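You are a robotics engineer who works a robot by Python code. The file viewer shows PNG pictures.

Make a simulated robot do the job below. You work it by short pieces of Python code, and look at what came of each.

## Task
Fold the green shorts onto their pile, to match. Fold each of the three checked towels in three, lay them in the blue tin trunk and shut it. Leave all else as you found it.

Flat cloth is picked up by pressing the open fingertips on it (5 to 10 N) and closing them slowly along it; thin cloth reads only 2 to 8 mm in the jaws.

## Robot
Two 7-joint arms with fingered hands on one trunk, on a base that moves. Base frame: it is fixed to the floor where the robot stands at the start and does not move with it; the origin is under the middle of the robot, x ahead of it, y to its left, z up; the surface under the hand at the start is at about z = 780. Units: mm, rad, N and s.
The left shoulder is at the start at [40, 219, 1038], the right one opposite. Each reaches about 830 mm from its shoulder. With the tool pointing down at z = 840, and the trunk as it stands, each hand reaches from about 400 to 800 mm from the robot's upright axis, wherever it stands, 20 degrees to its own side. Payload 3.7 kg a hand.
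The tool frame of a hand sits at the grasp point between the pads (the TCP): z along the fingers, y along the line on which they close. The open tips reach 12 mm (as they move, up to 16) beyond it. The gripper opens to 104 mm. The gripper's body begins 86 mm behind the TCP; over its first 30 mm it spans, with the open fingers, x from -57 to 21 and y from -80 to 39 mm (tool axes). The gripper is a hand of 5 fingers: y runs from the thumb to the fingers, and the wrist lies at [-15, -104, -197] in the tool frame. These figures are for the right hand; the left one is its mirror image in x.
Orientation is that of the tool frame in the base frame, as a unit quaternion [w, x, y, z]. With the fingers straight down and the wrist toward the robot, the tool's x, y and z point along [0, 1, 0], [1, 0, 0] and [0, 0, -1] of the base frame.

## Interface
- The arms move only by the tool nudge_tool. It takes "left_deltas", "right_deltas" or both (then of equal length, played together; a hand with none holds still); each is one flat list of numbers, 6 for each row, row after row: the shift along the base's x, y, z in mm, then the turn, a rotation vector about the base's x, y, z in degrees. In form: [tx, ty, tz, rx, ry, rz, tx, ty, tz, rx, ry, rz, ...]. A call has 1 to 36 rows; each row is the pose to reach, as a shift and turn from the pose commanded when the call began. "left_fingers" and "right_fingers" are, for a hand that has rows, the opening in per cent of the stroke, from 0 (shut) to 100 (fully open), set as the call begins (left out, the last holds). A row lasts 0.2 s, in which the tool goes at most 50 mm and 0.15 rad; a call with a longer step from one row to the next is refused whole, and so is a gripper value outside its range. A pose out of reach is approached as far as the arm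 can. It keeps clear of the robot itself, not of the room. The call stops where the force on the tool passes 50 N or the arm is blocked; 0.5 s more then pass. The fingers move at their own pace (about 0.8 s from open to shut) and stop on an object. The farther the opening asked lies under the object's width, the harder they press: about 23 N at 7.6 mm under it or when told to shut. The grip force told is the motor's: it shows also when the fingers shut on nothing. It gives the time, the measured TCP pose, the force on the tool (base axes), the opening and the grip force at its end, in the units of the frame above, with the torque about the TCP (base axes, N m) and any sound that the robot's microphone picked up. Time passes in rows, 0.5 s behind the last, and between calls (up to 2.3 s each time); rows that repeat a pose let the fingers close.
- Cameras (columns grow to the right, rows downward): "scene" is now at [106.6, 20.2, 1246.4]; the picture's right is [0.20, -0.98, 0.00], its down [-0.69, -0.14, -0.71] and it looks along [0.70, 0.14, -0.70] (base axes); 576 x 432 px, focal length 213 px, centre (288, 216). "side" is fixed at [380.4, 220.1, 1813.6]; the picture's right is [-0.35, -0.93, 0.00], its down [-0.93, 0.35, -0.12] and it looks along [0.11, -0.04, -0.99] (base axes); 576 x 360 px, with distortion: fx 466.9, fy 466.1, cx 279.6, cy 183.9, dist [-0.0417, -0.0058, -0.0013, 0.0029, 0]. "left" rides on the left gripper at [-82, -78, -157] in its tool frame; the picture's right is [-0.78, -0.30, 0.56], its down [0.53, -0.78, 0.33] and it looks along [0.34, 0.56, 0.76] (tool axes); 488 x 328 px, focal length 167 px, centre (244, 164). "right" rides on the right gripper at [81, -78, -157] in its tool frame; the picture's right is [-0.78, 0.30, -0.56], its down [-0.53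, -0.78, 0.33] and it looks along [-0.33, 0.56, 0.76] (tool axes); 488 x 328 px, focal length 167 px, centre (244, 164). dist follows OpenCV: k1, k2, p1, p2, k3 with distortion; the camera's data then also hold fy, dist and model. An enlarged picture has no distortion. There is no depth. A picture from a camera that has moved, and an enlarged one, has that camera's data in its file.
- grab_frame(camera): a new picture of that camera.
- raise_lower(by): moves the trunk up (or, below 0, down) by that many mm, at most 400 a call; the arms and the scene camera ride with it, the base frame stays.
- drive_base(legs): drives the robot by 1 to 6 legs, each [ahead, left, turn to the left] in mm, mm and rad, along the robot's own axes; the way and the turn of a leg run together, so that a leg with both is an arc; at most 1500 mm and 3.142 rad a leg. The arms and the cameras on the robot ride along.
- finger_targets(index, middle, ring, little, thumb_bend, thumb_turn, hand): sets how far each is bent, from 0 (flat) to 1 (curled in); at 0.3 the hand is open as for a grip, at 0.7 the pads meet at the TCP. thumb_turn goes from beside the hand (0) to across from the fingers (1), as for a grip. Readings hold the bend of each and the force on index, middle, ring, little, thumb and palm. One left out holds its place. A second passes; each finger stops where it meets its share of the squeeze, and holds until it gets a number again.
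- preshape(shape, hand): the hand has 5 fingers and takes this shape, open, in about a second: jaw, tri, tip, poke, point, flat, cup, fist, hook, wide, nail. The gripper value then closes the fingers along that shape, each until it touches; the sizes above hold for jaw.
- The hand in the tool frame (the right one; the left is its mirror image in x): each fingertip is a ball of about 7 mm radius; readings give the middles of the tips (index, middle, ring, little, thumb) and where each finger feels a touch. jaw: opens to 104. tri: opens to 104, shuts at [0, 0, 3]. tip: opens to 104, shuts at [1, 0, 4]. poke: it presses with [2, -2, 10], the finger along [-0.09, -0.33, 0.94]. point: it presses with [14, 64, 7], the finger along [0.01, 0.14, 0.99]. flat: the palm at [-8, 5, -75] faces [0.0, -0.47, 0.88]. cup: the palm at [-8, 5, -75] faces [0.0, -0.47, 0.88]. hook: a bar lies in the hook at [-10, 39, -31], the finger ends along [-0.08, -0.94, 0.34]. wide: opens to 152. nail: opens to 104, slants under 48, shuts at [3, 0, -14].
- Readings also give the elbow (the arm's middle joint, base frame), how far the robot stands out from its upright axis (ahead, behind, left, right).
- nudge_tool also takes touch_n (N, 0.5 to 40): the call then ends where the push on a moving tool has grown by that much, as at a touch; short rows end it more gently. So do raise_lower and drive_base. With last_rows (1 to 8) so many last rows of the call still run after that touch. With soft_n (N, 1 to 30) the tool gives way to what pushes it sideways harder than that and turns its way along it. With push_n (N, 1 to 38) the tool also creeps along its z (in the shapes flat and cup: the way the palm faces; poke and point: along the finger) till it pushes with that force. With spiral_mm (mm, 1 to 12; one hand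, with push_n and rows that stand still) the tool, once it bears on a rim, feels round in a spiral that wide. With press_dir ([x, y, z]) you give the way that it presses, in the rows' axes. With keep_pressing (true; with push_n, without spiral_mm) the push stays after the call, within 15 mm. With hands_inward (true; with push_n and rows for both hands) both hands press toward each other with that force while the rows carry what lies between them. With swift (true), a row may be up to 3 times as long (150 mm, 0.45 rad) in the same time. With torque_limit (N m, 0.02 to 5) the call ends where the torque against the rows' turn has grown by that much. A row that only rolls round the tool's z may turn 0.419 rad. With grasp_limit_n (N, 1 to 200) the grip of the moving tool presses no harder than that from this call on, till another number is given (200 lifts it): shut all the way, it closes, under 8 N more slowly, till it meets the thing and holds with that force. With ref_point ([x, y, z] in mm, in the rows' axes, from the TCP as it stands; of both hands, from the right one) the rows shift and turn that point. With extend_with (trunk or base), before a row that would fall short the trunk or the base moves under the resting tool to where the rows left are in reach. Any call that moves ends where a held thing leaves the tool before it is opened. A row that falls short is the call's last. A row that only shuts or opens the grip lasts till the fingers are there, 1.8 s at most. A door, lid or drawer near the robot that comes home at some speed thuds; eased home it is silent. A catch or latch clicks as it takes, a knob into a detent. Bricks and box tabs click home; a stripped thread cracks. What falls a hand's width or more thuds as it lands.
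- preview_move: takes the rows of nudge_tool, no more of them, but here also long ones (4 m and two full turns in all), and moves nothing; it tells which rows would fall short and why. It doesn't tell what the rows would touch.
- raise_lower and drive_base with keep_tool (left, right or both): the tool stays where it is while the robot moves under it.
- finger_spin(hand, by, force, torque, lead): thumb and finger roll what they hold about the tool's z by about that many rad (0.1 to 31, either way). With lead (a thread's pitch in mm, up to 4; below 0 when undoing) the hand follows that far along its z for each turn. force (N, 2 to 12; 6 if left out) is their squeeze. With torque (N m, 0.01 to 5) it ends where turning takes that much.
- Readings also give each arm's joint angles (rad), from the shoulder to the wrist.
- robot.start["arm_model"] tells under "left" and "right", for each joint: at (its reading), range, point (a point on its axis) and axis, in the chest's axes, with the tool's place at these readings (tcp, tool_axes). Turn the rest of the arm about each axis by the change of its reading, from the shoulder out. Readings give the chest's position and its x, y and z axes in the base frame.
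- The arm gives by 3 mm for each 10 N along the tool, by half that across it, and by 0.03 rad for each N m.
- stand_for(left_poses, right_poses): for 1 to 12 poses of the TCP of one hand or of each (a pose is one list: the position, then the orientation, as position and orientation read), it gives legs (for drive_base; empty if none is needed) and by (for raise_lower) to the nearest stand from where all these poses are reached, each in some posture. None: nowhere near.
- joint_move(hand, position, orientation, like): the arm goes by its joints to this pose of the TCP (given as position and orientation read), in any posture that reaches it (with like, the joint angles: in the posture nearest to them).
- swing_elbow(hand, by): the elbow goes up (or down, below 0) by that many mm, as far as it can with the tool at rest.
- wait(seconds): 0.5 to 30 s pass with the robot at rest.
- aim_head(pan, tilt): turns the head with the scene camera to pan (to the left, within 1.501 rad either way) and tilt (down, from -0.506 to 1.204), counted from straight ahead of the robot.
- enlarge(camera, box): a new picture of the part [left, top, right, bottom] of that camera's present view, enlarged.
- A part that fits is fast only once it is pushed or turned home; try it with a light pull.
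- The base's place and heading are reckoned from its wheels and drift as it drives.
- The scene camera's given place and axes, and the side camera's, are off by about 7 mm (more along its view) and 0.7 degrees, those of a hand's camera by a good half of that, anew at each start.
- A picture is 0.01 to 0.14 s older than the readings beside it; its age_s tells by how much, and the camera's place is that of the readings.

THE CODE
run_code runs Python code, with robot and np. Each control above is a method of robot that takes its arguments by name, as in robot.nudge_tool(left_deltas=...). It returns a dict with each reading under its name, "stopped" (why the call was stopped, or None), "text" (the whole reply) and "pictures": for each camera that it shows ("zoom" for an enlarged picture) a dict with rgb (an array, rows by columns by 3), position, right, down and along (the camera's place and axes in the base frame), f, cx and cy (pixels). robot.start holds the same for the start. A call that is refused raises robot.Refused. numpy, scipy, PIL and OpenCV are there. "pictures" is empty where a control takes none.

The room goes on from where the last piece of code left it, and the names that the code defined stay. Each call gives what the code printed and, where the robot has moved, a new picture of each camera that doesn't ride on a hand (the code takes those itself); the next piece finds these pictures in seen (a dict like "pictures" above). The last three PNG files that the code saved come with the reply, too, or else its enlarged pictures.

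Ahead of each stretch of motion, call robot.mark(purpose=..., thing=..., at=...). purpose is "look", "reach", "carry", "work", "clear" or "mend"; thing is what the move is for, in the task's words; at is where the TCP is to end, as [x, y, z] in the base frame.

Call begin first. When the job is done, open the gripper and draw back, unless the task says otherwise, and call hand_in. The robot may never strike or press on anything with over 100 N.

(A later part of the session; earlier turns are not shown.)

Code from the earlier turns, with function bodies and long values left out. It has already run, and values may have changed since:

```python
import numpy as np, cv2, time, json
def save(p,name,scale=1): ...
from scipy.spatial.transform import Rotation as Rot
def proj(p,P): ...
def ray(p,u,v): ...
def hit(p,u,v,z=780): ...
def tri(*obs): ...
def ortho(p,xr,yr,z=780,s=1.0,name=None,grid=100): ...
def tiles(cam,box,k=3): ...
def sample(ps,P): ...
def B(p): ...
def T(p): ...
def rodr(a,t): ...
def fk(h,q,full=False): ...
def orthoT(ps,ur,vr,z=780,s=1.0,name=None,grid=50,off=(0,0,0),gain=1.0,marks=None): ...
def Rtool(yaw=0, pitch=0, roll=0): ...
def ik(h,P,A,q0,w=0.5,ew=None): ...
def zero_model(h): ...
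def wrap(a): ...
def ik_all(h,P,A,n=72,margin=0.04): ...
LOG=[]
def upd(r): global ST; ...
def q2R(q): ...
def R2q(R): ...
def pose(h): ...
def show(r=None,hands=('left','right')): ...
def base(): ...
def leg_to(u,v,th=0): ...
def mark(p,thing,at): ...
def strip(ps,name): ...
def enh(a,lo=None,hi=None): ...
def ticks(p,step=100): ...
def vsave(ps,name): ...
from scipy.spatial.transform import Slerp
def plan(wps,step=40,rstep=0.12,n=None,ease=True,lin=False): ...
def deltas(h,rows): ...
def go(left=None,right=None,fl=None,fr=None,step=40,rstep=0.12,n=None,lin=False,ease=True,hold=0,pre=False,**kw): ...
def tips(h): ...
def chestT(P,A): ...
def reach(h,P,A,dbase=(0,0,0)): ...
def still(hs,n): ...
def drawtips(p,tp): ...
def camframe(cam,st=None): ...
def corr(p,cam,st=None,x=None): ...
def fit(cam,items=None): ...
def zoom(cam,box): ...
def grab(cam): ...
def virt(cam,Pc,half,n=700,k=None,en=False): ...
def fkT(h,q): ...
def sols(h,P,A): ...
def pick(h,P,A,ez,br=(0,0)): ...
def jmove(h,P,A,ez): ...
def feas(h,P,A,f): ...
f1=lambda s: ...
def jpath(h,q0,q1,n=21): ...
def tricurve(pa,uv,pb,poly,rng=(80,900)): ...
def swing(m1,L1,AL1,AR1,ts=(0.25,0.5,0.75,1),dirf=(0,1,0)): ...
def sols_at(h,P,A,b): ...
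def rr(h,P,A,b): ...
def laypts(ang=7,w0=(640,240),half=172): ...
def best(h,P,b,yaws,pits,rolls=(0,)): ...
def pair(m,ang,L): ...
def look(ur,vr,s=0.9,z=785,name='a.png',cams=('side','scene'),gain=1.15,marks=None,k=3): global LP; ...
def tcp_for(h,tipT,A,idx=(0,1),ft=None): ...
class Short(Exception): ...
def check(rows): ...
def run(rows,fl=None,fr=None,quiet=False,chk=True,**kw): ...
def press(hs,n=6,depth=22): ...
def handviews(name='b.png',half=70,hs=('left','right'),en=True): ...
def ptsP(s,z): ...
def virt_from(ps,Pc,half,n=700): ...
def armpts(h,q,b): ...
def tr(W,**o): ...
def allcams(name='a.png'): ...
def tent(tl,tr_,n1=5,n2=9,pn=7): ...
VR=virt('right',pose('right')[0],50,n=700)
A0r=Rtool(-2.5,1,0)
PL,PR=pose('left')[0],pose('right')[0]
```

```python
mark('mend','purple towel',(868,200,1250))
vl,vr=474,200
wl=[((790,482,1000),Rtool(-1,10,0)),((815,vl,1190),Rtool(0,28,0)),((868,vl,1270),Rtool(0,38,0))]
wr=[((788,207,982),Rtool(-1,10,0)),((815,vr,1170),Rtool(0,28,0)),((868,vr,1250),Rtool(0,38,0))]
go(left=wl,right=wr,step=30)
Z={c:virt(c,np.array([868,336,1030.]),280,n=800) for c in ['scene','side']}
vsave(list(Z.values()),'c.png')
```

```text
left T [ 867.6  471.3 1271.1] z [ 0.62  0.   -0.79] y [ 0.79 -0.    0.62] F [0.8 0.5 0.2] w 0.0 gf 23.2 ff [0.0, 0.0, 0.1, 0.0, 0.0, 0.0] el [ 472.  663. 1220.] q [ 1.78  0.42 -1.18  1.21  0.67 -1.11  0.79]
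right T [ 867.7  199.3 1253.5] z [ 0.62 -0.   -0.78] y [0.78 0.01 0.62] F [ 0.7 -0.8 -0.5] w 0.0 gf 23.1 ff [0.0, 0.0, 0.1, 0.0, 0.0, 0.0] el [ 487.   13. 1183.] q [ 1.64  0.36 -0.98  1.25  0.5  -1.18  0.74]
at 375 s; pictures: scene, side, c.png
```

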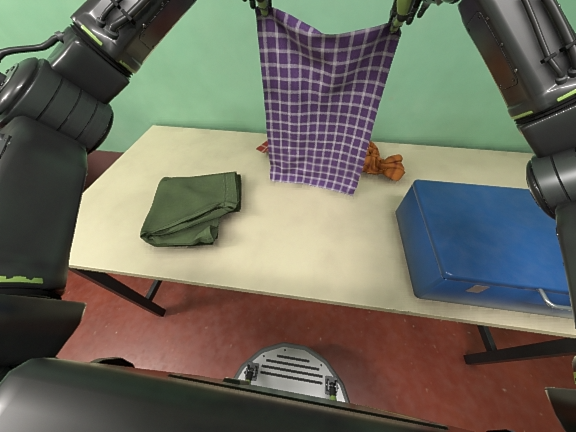

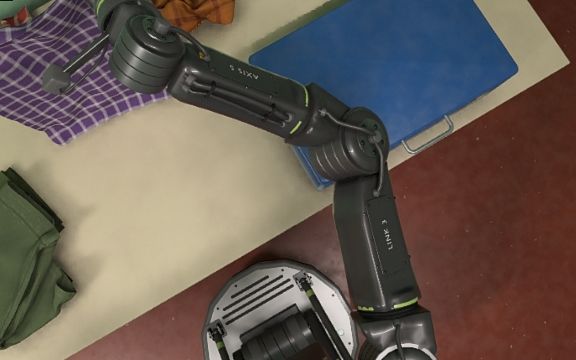

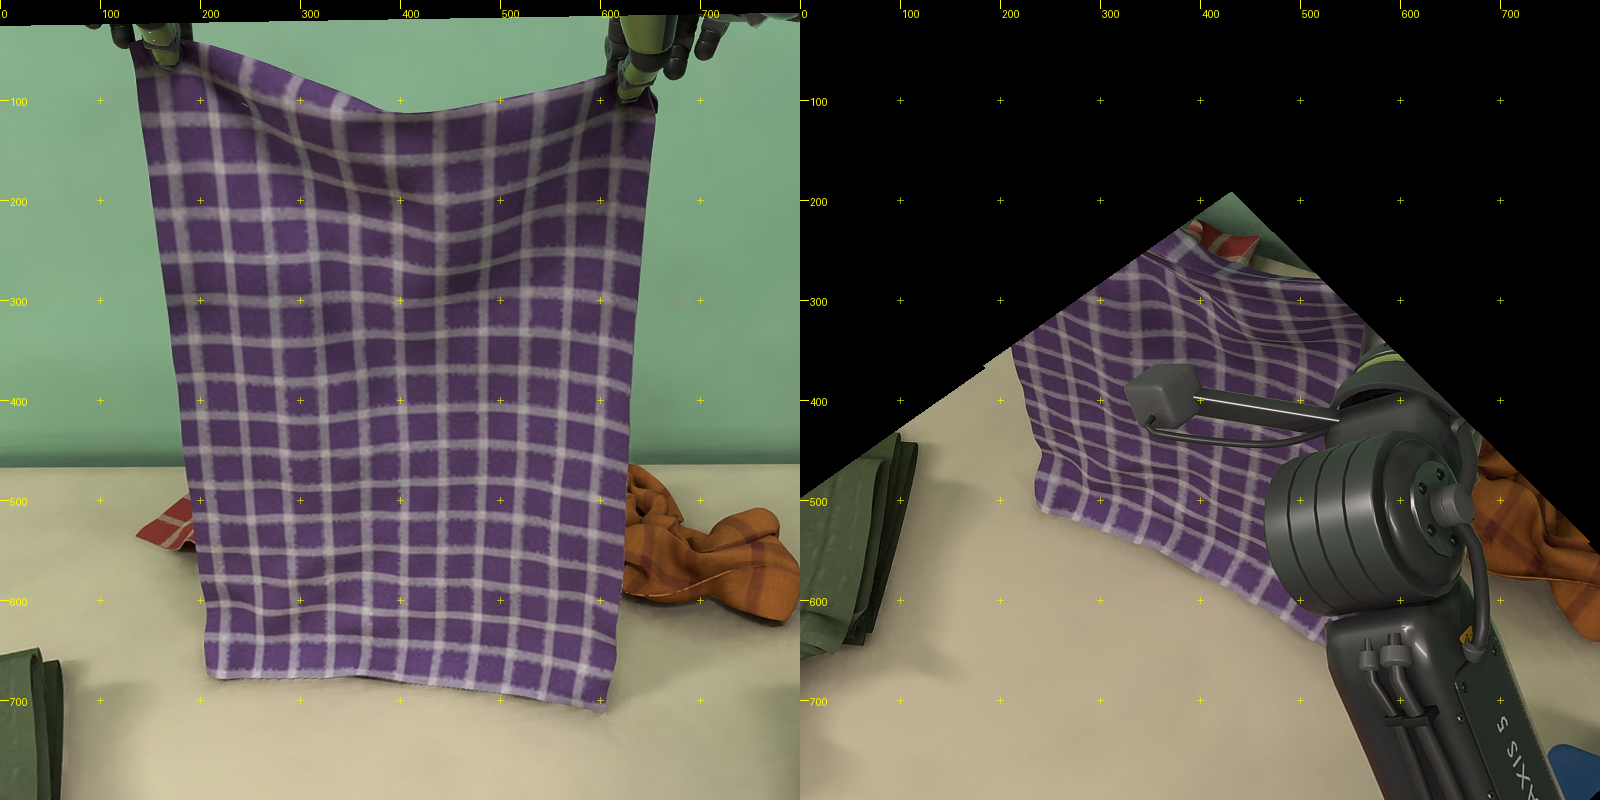

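```python
PA=pose('left')[0]
tr(Z,scene=(208,678),side=(240,514))
for uv in [(208,678),(360,676),(480,690),(604,713)]: print(T(hit(Z['scene'],*uv,783)).round())
# stripe heights down the left and right edges, assuming the plane u=868
def hitu(p,uu,vv,u0):
    o,d=ray(p,uu,vv);o=T(o);d=T(d);return o+d*(u0-o[0])/d[0]
print([int(hitu(Z['scene'],x,y,866)[2]) for x,y in [(150,65),(145,117),(152,167),(158,213),(165,258),(170,300),(175,340),(180,378),(185,413),(189,449),(193,483),(197,516),(200,549),(203,577),(206,604),(206,637)]])
print([int(hitu(Z['scene'],x,y,866)[2]) for x,y in [(655,115),(650,160),(645,205),(641,250),(638,293),(635,335),(632,375),(630,410),(628,445),(626,480),(624,515),(622,548),(620,580),(617,610),(615,640),(610,675)]])
print(LOG[-1]['text'][:1500])
```

```text
[847. 482. 793.] [5.7, 5.7] from hand 479.0
[860. 491. 783.]
[862. 368. 783.]
[846. 273. 783.]
[821. 179. 783.]
[1254, 1224, 1193, 1164, 1134, 1105, 1076, 1048, 1020, 991, 963, 934, 905, 878, 853, 820]
[1225, 1198, 1169, 1139, 1110, 1080, 1050, 1022, 994, 965, 935, 905, 875, 846, 816, 779]
time_s: 365.7
left_position: [776.0, 610.5, 1271.1]
left_orientation: [0.21, 0.61, 0.722, 0.251]
left_ft_force: [0.7, 0.6, 0.2]
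left_torque: [0.05, 0.0, -0.01]
left_width: 0.0
left_gripper_force: 23.2
left_shape: jaw
left_bend: [0.7, 0.7, 0.72, 0.72, 0.7, 1.0]
left_finger forces: [0.0, 0.0, 0.1, 0.0, 0.0, 0.0]
left_fingertips: [[-5.9, 3.3, 3.7], [10.4, 3.9, 5.3], [27.7, -1.1, -0.5], [42.5, 2.0, -11.8], [1.1, -10.0, 3.2]]
left_joint angles: [1.778, 0.424, -1.176, 1.208, 0.667, -1.11, 0.794]
left_elbow: [353.8, 732.8, 1219.5]
right_position: [821.8, 342.4, 1253.5]
right_orientation: [0.215, 0.606, 0.723, 0.251]
right_ft_force: [0.8, -0.7, -0.5]
right_torque: [0.0, 0.01, -0.01]
right_width: 0.0
right_gripper_force: 23.1
right_shape: jaw
right_bend: [0.71, 0.72, 0.72, 0.72, 0.63, 1.0]
right_finger forces: [0.0, 0.0, 0.1, 0.0, 0.0, 0.0]
right_fingertips: [[6.5, -1.1, 3.1], [-10.0, -2.2, 2.5], [-28.3, -0.6, 1.3], [-43.5, 2.1, -11.8], [0.4, -14.4, 2.2]]
right_joint angles: [1.637, 0.356, -0.977, 1.248, 0.499, -1.18, 0.735]
right_elbow: [477.6, 94.4, 1183.0]
left joints allow a turn about the tool's z of: [1.222, -1.222]
right joints allow a turn about the tool's z of: [1.222, -1.222]
trunk travel left (down, up): [-387.0, 85.0]
robot x, y, heading: [85.2, 344.8, 0.168]
stands out: [746.0, 351.0, 411.0, 393.0]
chest position: [90.1, 347.7, 1149.5]
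chest axes: [[0.9859, 0.1672, -0.0035], [-0.1672, 0.9859, -0.0001], [0.0034, 0.0007, 1.0]]
head pan, tilt: [0.148, 0.901]
stops so far: 1
at 375 s; pictures: none, as the robot has not moved
```

```python
mark('mend','purple towel',(585,198,1095))
vl,vr=476,198
go(left=[((872,vl,1306),Rtool(0,40,0))],right=[((872,vr,1317),Rtool(0,40,0))],step=18,quiet=True)
upd(robot.wait(seconds=1.0))
wl=[((842,vl,1262),Rtool(0,35,-3)),((720,vl,1190),Rtool(0,18,-10)),((592,vl,1100),Rtool(0,-5,-15))]
wr=[((840,vr,1272),Rtool(0,35,3)),((716,vr,1199),Rtool(0,18,10)),((586,vr,1109),Rtool(0,-5,15))]
go(left=wl,right=wr,step=25)
look((440,960),(60,600),s=1.3,name='c.png')
```

```text
left T [ 592.4  476.5 1099.2] z [-0.09 -0.26 -0.96] y [ 1.   -0.02 -0.09] F [ 0.1 -0.2 -0.5] w 0.0 gf 22.7 ff [0.1, 0.1, 0.1, 0.1, 0.1, 0.0] el [ 404.  779. 1157.] q [ 1.56  0.88 -1.02  2.05  1.39 -1.61  1.19]
right T [ 586.6  197.7 1111.2] z [-0.09  0.26 -0.96] y [ 1.    0.02 -0.08] F [ 0.  -0.3  0.1] w 0.0 gf 23.0 ff [0.0, 0.0, 0.1, 0.1, 0.1, 0.0] el [ 423.  -99. 1134.] q [ 1.46  0.76 -0.85  2.05  1.33 -1.76  1.22]
at 390 s; pictures: scene, side, c.png
```

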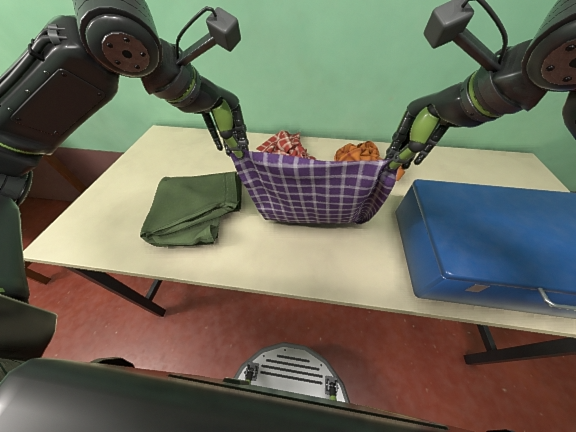

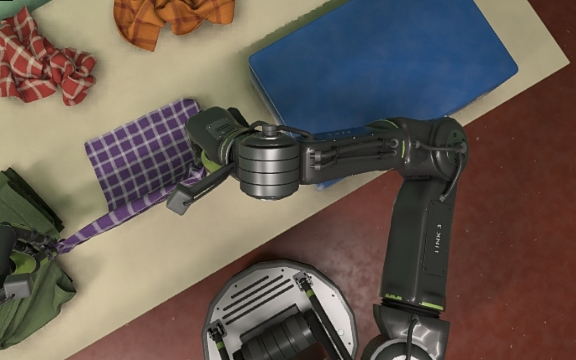

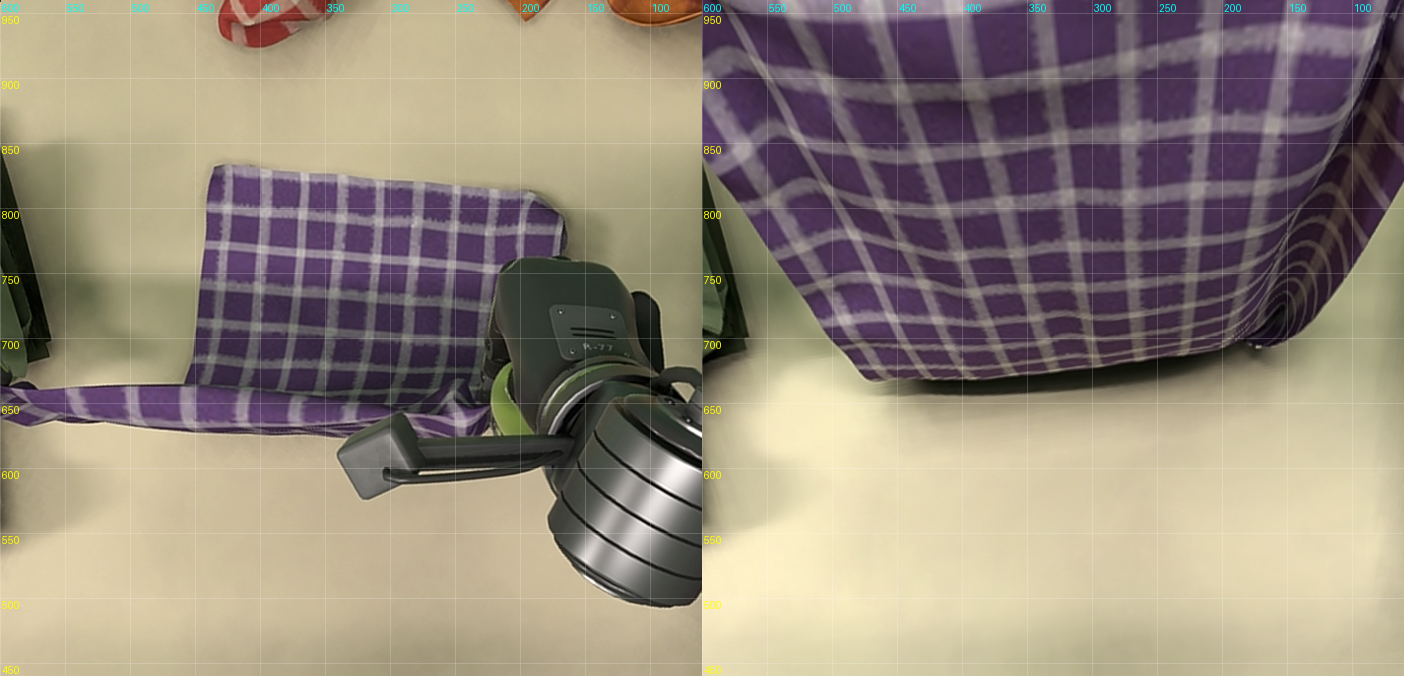

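```python
Z={c:virt(c,np.array([740,230,830.]),170,n=600,en=True) for c in ['side','right','left']}
vsave(list(Z.values()),'c.png')
allcams('a.png')
print([(L_['time_s']) for L_ in LOG[-5:]])
```

```text
[361.3, 365.7, 377.4, 378.9, 382.7]
at 413 s; pictures: c.png, a.png
```

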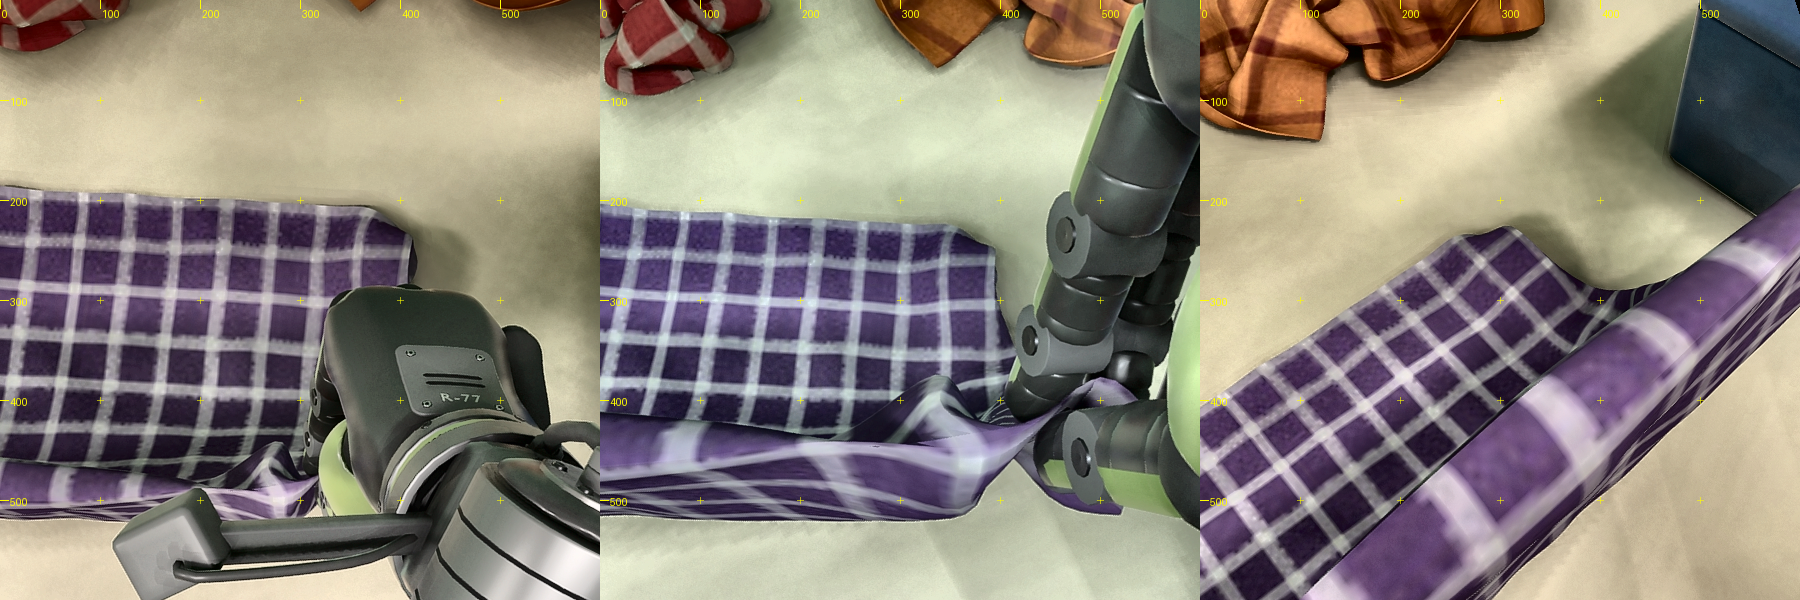

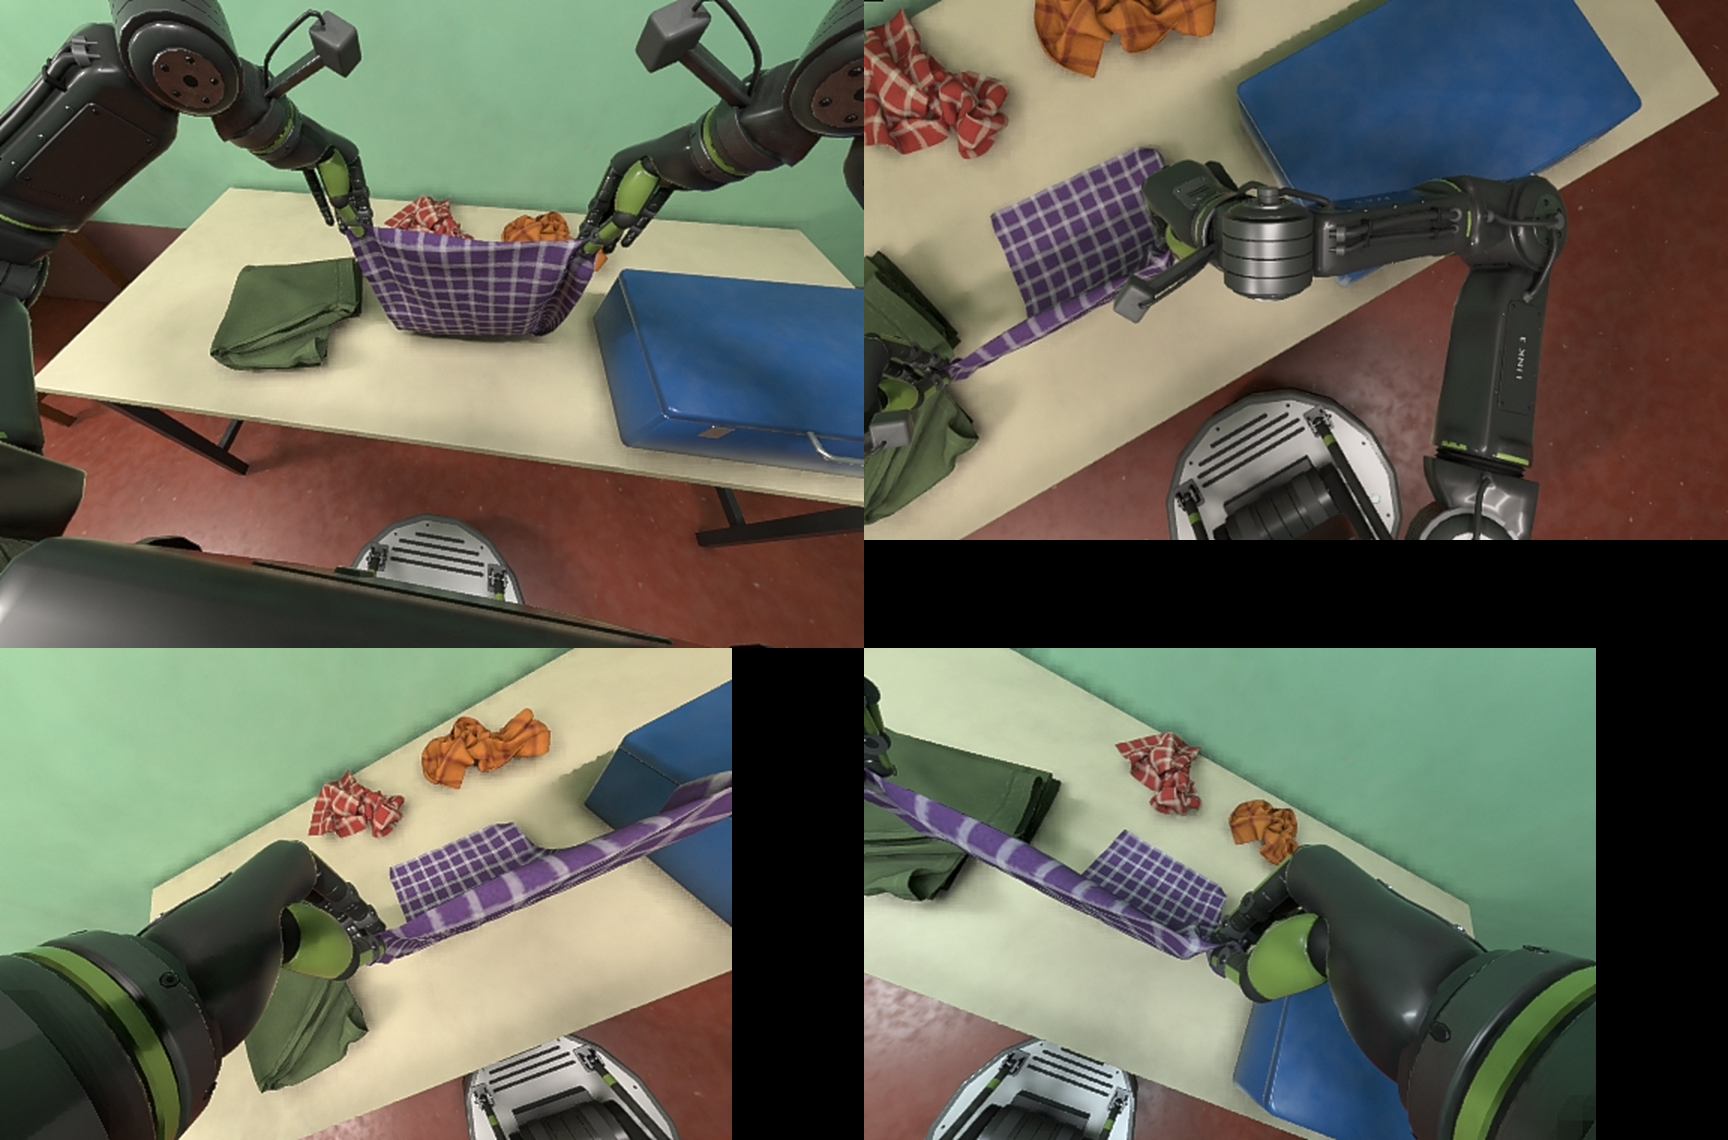

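```python
mark('mend','purple towel',(872,196,1320))
vl,vr=476,195
wl=[((740,vl,1225),Rtool(-3,20,-8)),((872,vl,1312),Rtool(-8,38,0))]
wr=[((740,vr,1235),Rtool(3,20,8)),((872,vr,1322),Rtool(8,38,0))]
go(left=wl,right=wr,step=25)
upd(robot.wait(seconds=2.0))
Z={c:virt(c,np.array([868,336,1030.]),280,n=800,k=1.5) for c in ['scene','side']}
vsave(list(Z.values()),'c.png')
```

```text
left T [ 871.4  476.1 1314.3] z [ 0.61 -0.08 -0.79] y [ 0.78 -0.11  0.62] F [ 0.2 -0.1 -0.2] w 0.0 gf 22.7 ff [0.0, 0.0, 0.0, 0.0, 0.1, 0.1] el [ 469.  657. 1238.] q [ 1.84  0.4  -1.1   1.05  0.88 -1.02  0.52]
right T [ 873.7  195.3 1319.9] z [ 0.61  0.08 -0.79] y [0.78 0.1  0.62] F [-0.6 -0.1 -0.7] w 0.0 gf 23.0 ff [0.1, 0.0, 0.0, 0.0, 0.0, 0.0] el [ 474.   20. 1236.] q [ 1.8   0.33 -0.98  1.01  0.78 -1.07  0.48]
at 424 s; pictures: scene, side, c.png
```

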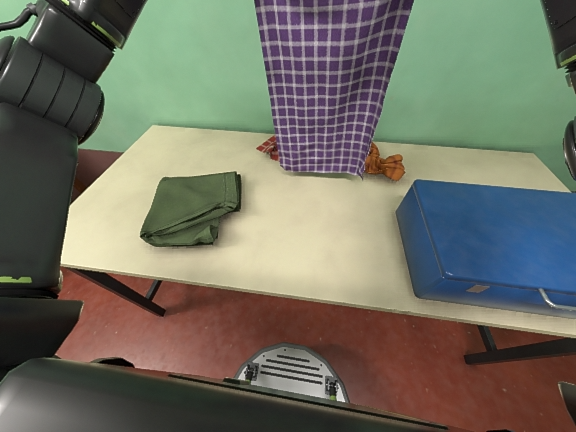

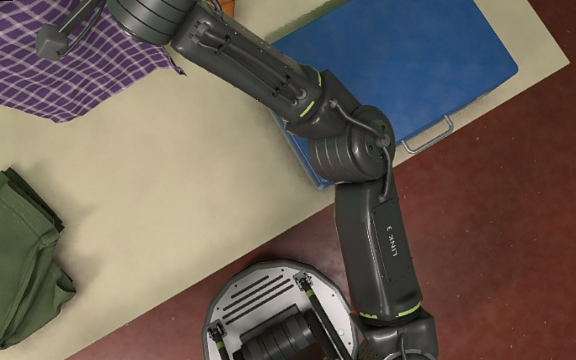

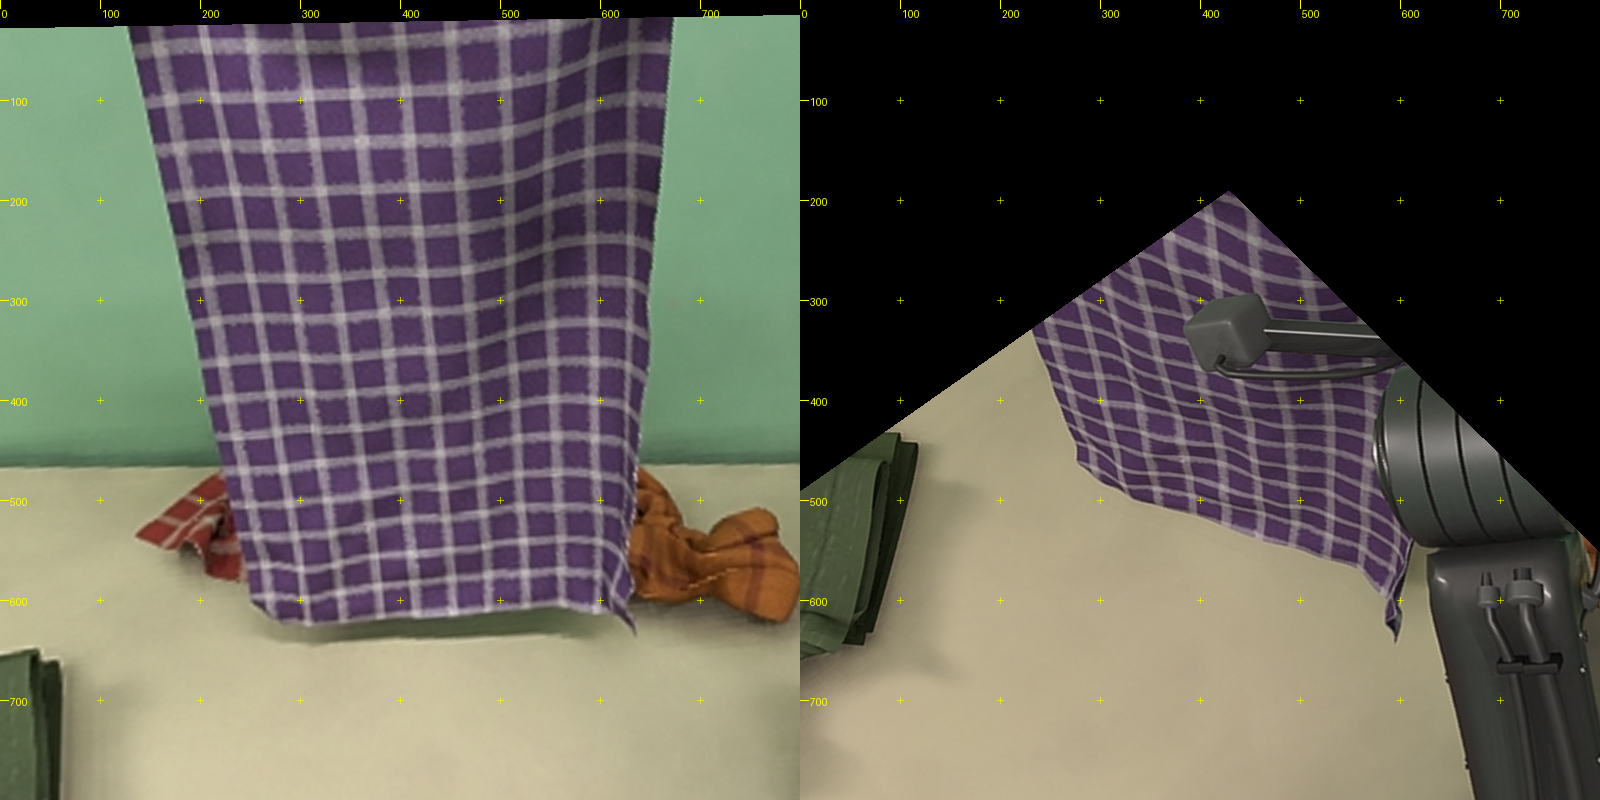

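```python
tr(Z,scene=(252,603),side=(278,462)); tr(Z,scene=(636,636),side=(596,641))
for uv in [(300,626),(400,616),(500,608),(560,604),(610,612)]:
    print(tricurve(Z['scene'],uv,Z['side'],[(278,462),(305,484),(345,503),(400,518),(480,546),(560,568),(585,595),(596,641)],rng=(500,1100)))
Z2={c:virt(c,np.array([868,336,1030.]),280,n=600,k=1.5) for c in ['scene']}
vsave([Z2['scene']]+[virt(h,np.array([872,vv,1200.]),170,n=600,k=1.5) for h,vv in (('left',400),('right',270))],'c.png')
```

```text
[882. 453. 841.] [0.9, 0.9] from hand 431.0
[824. 158. 855.] [3.1, 3.1] from hand 523.0
(array([879.8, 416.7, 819.7]), np.float64(0.3))
(array([873.8, 336. , 834.7]), np.float64(0.7))
(array([870.5, 257.3, 845.1]), np.float64(0.8))
(array([873.8, 209.6, 846.3]), np.float64(0.7))
(array([855.4, 174.4, 853.2]), np.float64(0.1))
at 431 s; pictures: c.png
```

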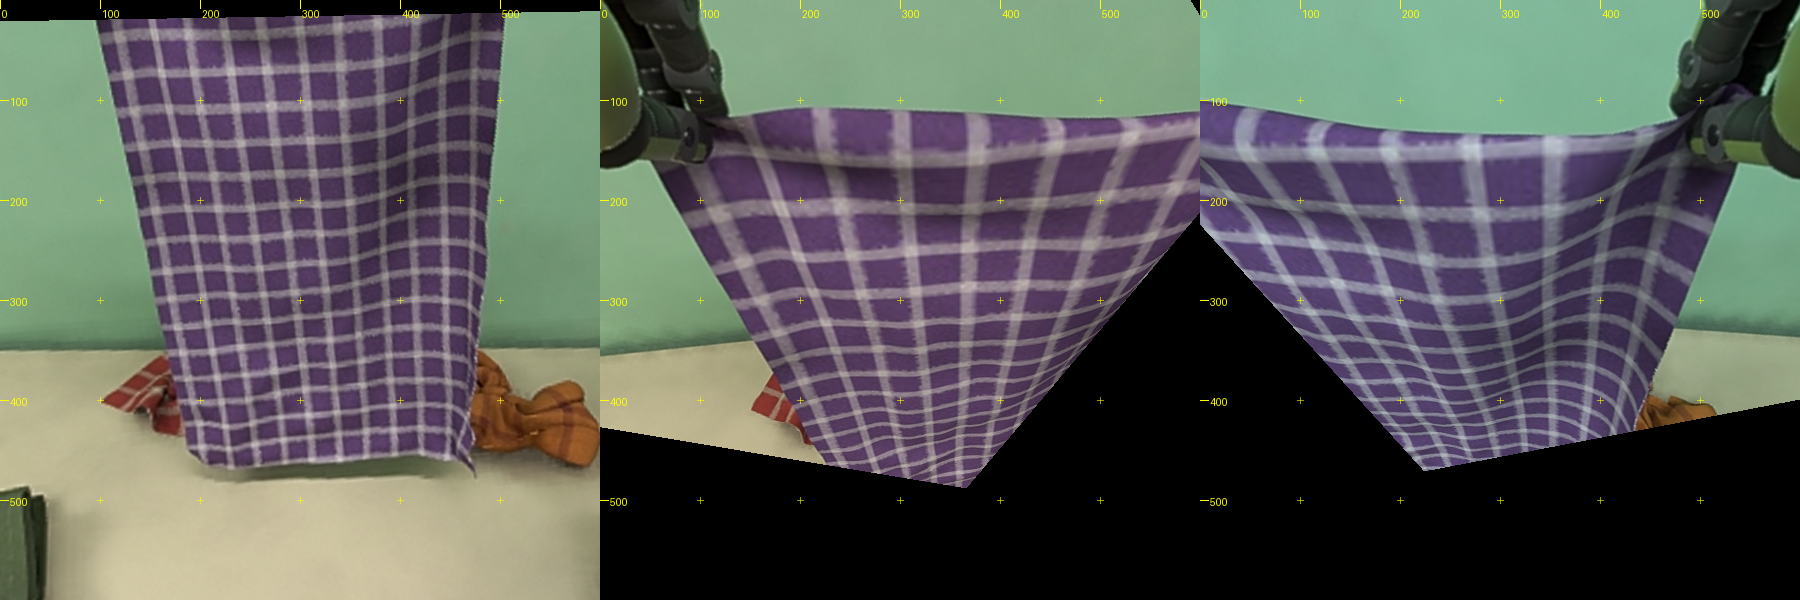

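```python
go(left=[((872,476,1316),Rtool(-8,38,0))],right=[((872,196,1294),Rtool(22,38,0))],n=5)
upd(robot.wait(seconds=1.0))
def hang(c0=(868,336,1030.)):
    global Z
    Z={c:virt(c,np.array(c0),280,n=800,k=1.5) for c in ['scene','side']}
    vsave(list(Z.values()),'c.png')
hang()
```

```text
left T [ 873.2  474.2 1316. ] z [ 0.61 -0.08 -0.79] y [ 0.78 -0.11  0.62] F [ 0.2 -0.5 -0.9] w 0.0 gf 23.5 ff [0.0, 0.1, 0.1, 0.1, 0.0, 0.0] el [ 468.  653. 1240.] q [ 1.85  0.39 -1.1   1.03  0.88 -1.02  0.51]
right T [ 869.7  196.4 1293.5] z [ 0.57  0.23 -0.79] y [0.73 0.3  0.61] F [ 0.2 -0.3 -0.6] w 0.0 gf 23.2 ff [0.0, 0.0, 0.1, 0.1, 0.0, 0.1] el [ 477.    3. 1203.] q [ 1.72  0.39 -0.88  1.01  1.05 -0.97  0.15]
at 439 s; pictures: scene, side, c.png
```

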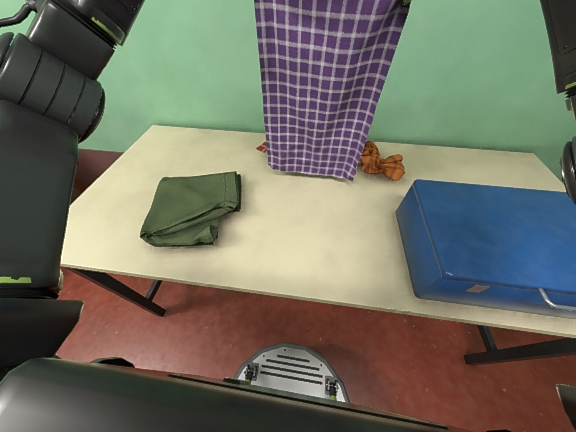

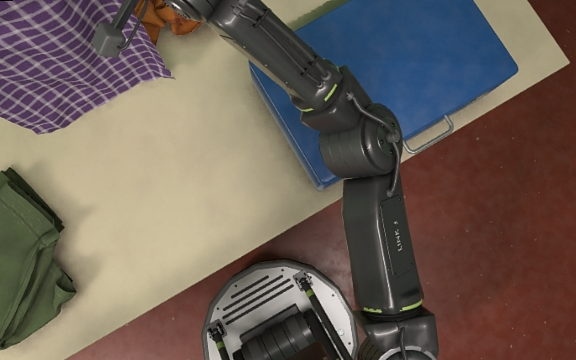

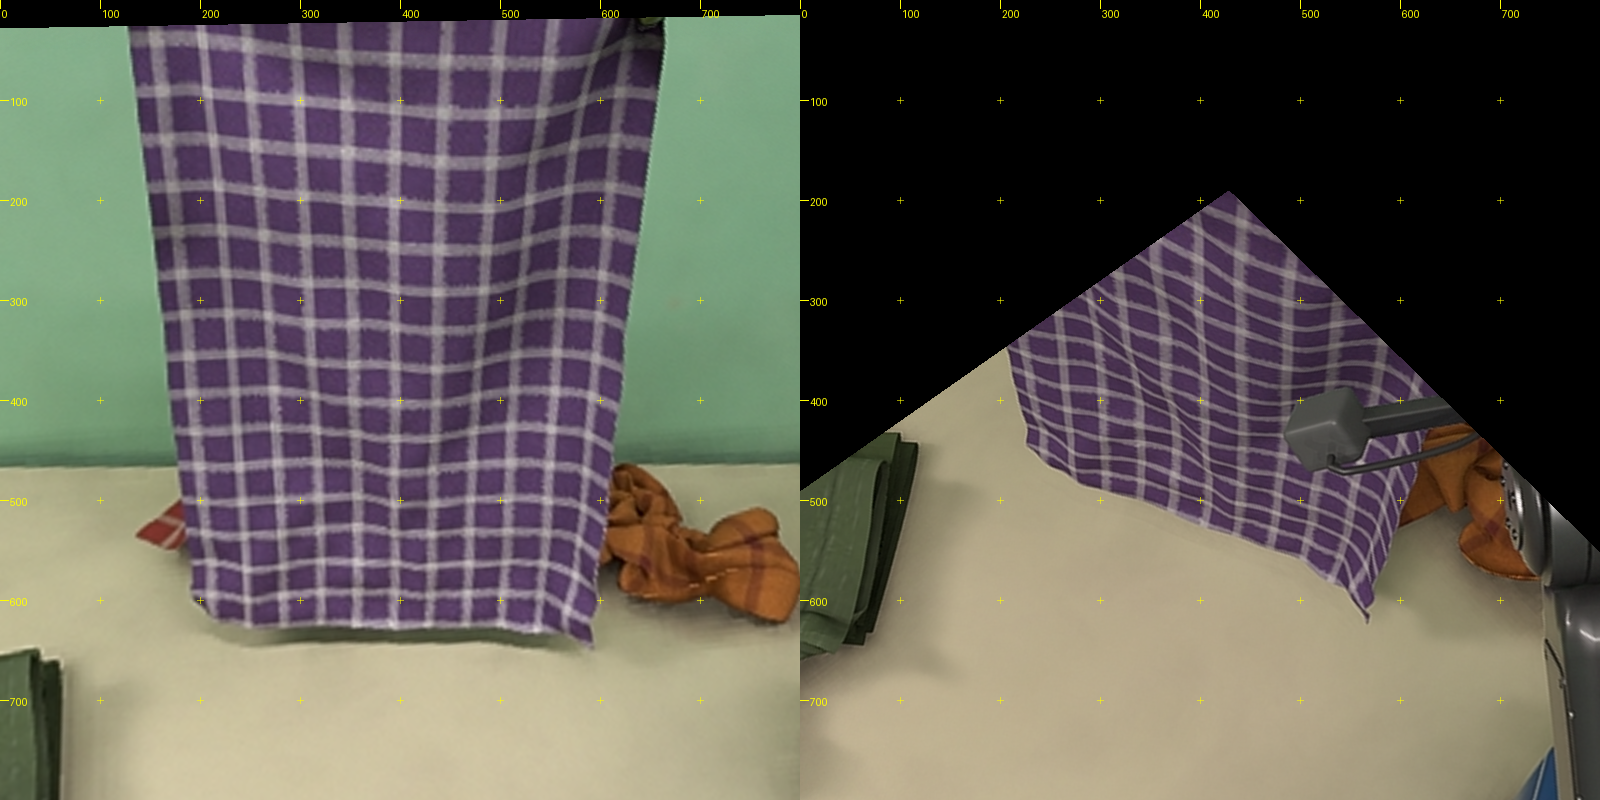

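```python
Z3={c:virt(c,np.array([850,210,850.]),70,n=600,k=4,en=True) for c in ['scene','side']}
Z4={c:virt(c,np.array([875,480,850.]),70,n=600,k=4,en=True) for c in ['scene']}
vsave(list(Z3.values())+[Z4['scene']],'c.png')
tr(Z,scene=(593,648),side=(568,622))
```

```text
[843. 184. 827.] [3.4, 3.4] from hand 530.0
at 447 s; pictures: c.png
```

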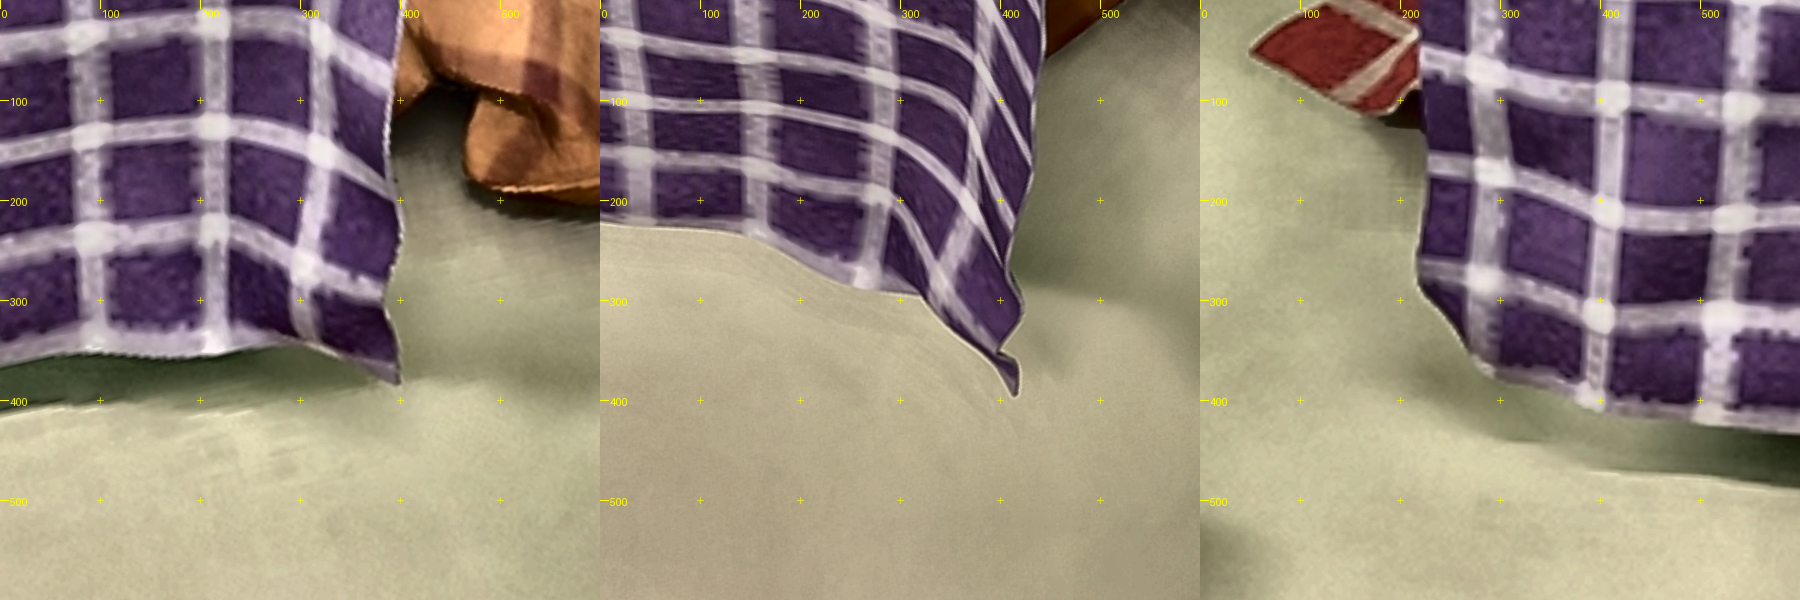

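```python
mark('mend','purple towel',(607,197,1082))
PL,AL=pose('left');PR,AR=pose('right')
L1=np.array([595,476,1102.]);R1=np.array([607,197,1082.])
fr_=[0.135,0.27,0.405,0.54,0.675,0.8,0.9,0.97,1.0]
def lerp_rows(P0,A0,P1,A1,fs):
    s=Slerp([0,1],Rot.from_matrix([A0,A1]));return [(P0+(P1-P0)*f,s(f).as_matrix()) for f in fs]
rows={'left':lerp_rows(PL,AL,L1,Rtool(-3,0,-12),fr_),'right':lerp_rows(PR,AR,R1,Rtool(8,0,12),fr_)}
run(rows)
look((440,960),(60,600),s=1.3,name='c.png',k=2)
```

```text
left T [ 592.6  476.1 1103. ] z [-0.01 -0.22 -0.98] y [ 1.   -0.05  0.  ] F [ 0.1 -0.1  0.4] w 0.0 gf 22.9 ff [0.0, 0.1, 0.1, 0.1, 0.0, 0.1] el [ 397.  783. 1156.] q [ 1.57  0.89 -1.03  2.1   1.33 -1.59  1.16]
right T [ 606.4  198.1 1084.4] z [-0.03  0.21 -0.98] y [0.99 0.14 0.  ] F [ 0.4 -0.2  0.3] w 0.0 gf 22.9 ff [0.0, 0.0, 0.0, 0.0, 0.0, 0.0] el [ 418. -109. 1128.] q [ 1.43  0.8  -0.93  2.06  1.24 -1.61  1.06]
at 456 s; pictures: scene, side, c.png
```

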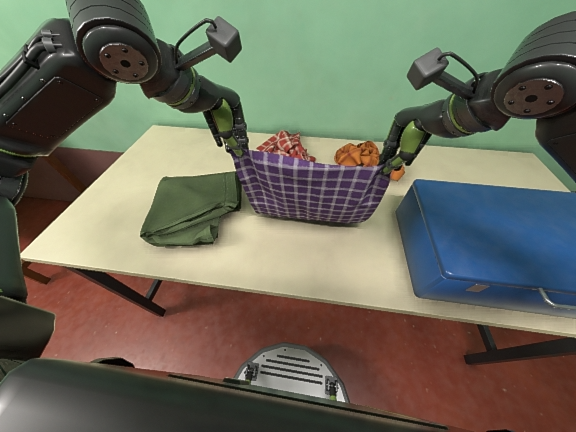

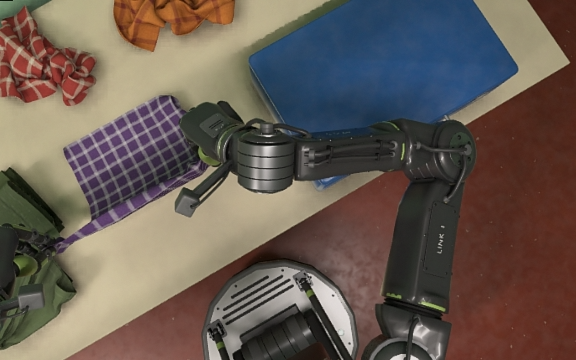

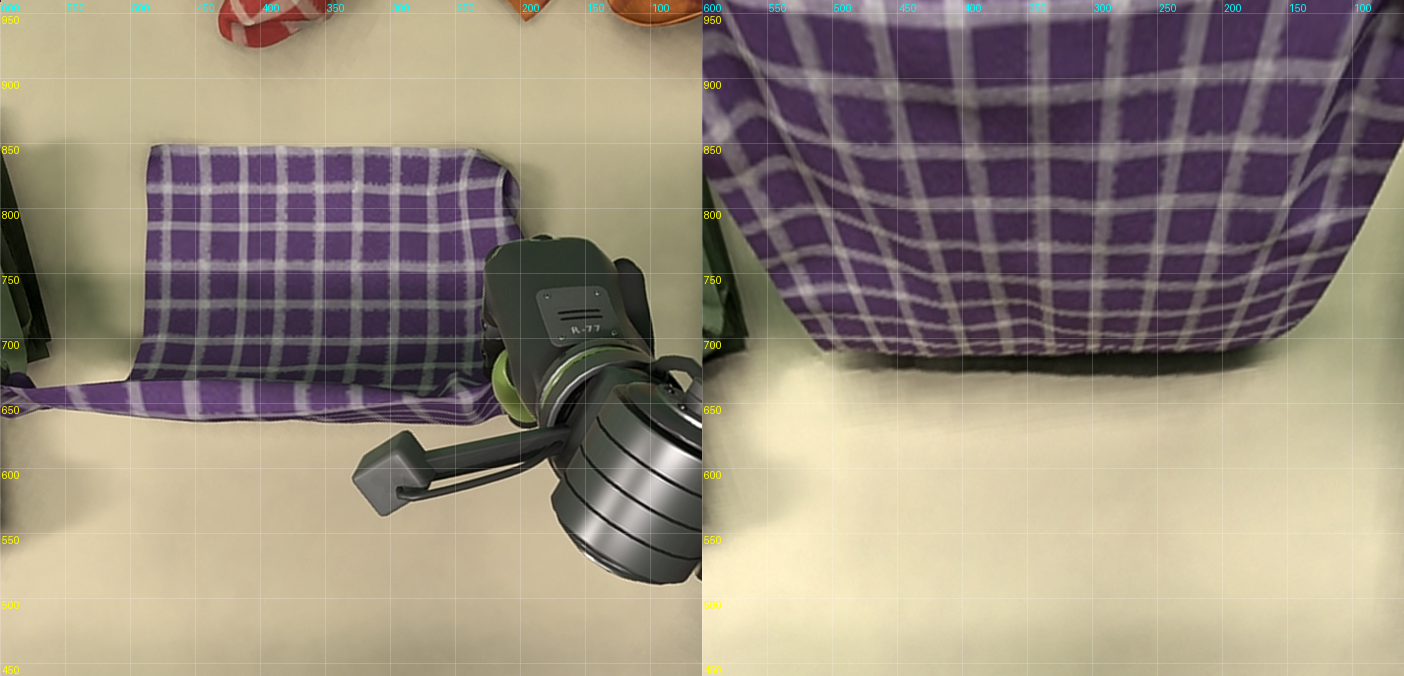

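```python
Z={c:virt(c,np.array([790,215,790.]),100,n=600,en=True,k=4) for c in ['side','right','left']}
vsave(list(Z.values()),'c.png')
```

```text
at 464 s; pictures: c.png
```

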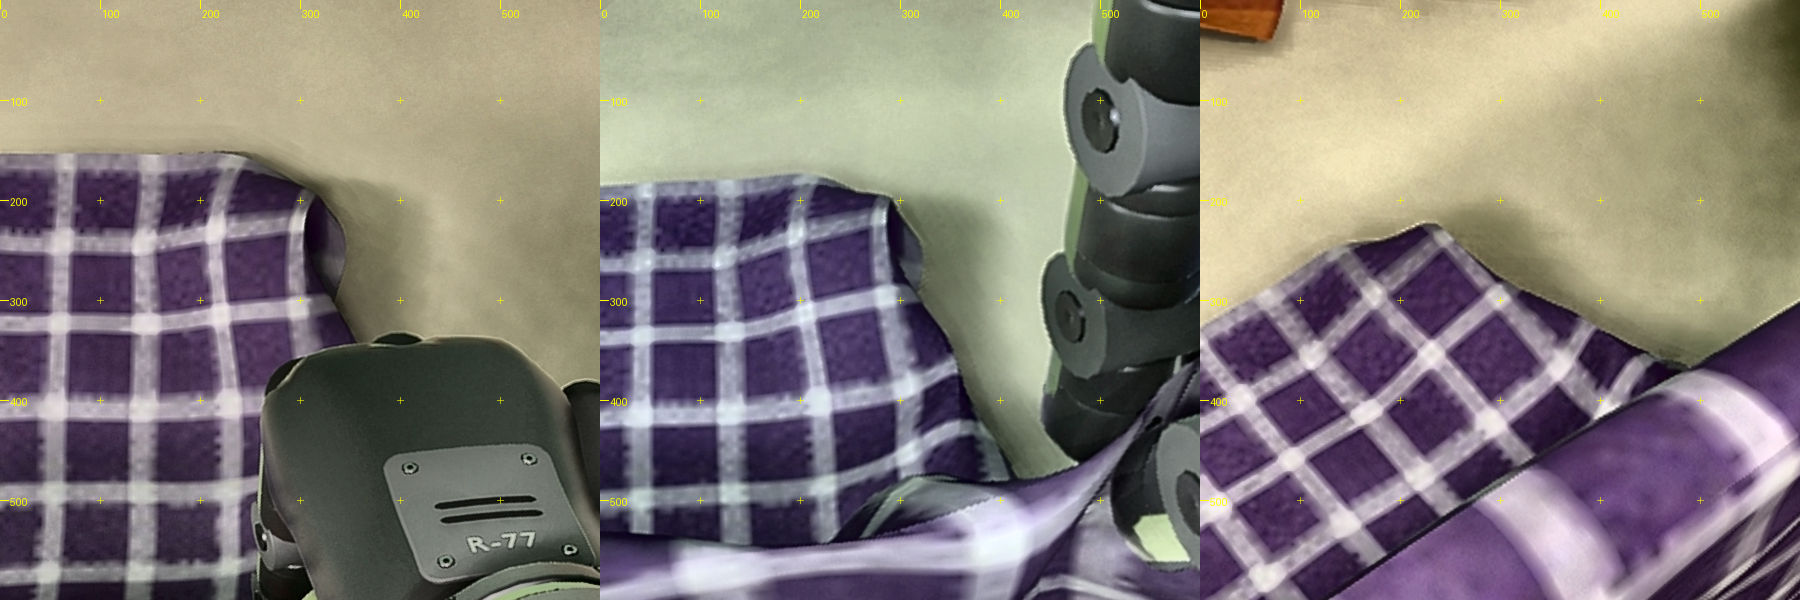

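```python
mark('work','purple towel',(600,193,806))
vl,vr=471,193
wl=[((530,vl+2,1010),Rtool(-2,-14,-12)),((494,vl,922),Rtool(0,-22,-10)),((540,vl,900),Rtool(0,-20,-8)),((592,vl,860),Rtool(0,-15,-4)),((620,vl,806),Rtool(0,-10,0))]
wr=[((535,vr+2,990),Rtool(5,-14,12)),((494,vr,902),Rtool(0,-22,10)),((532,vr,884),Rtool(0,-20,8)),((576,vr,850),Rtool(0,-15,4)),((600,vr,806),Rtool(0,-10,0))]
go(left=wl,right=wr,step=25)
look((440,900),(100,600),s=1.5,name='c.png')
```

```text
left T [622.6 471.5 805.9] z [-0.18  0.   -0.98] y [ 0.98 -0.   -0.18] F [ 0.4 -0.3  2.8] w 0.0 gf 22.7 ff [0.1, 0.0, 0.0, 0.0, 0.0, 0.0] el [ 409.  742. 1042.] q [ 1.12  0.73 -1.43  1.87  0.77 -1.33  1.19]
right T [600.6 191.7 805.5] z [-0.17 -0.01 -0.99] y [ 0.99 -0.   -0.17] F [ 0.1 -0.5  0.6] w 0.0 gf 22.6 ff [0.0, 0.1, 0.0, 0.0, 0.0, 0.1] el [ 397.  -88. 1018.] q [ 1.01  0.72 -1.32  1.95  0.69 -1.42  1.21]
at 469 s; pictures: scene, side, c.png
```

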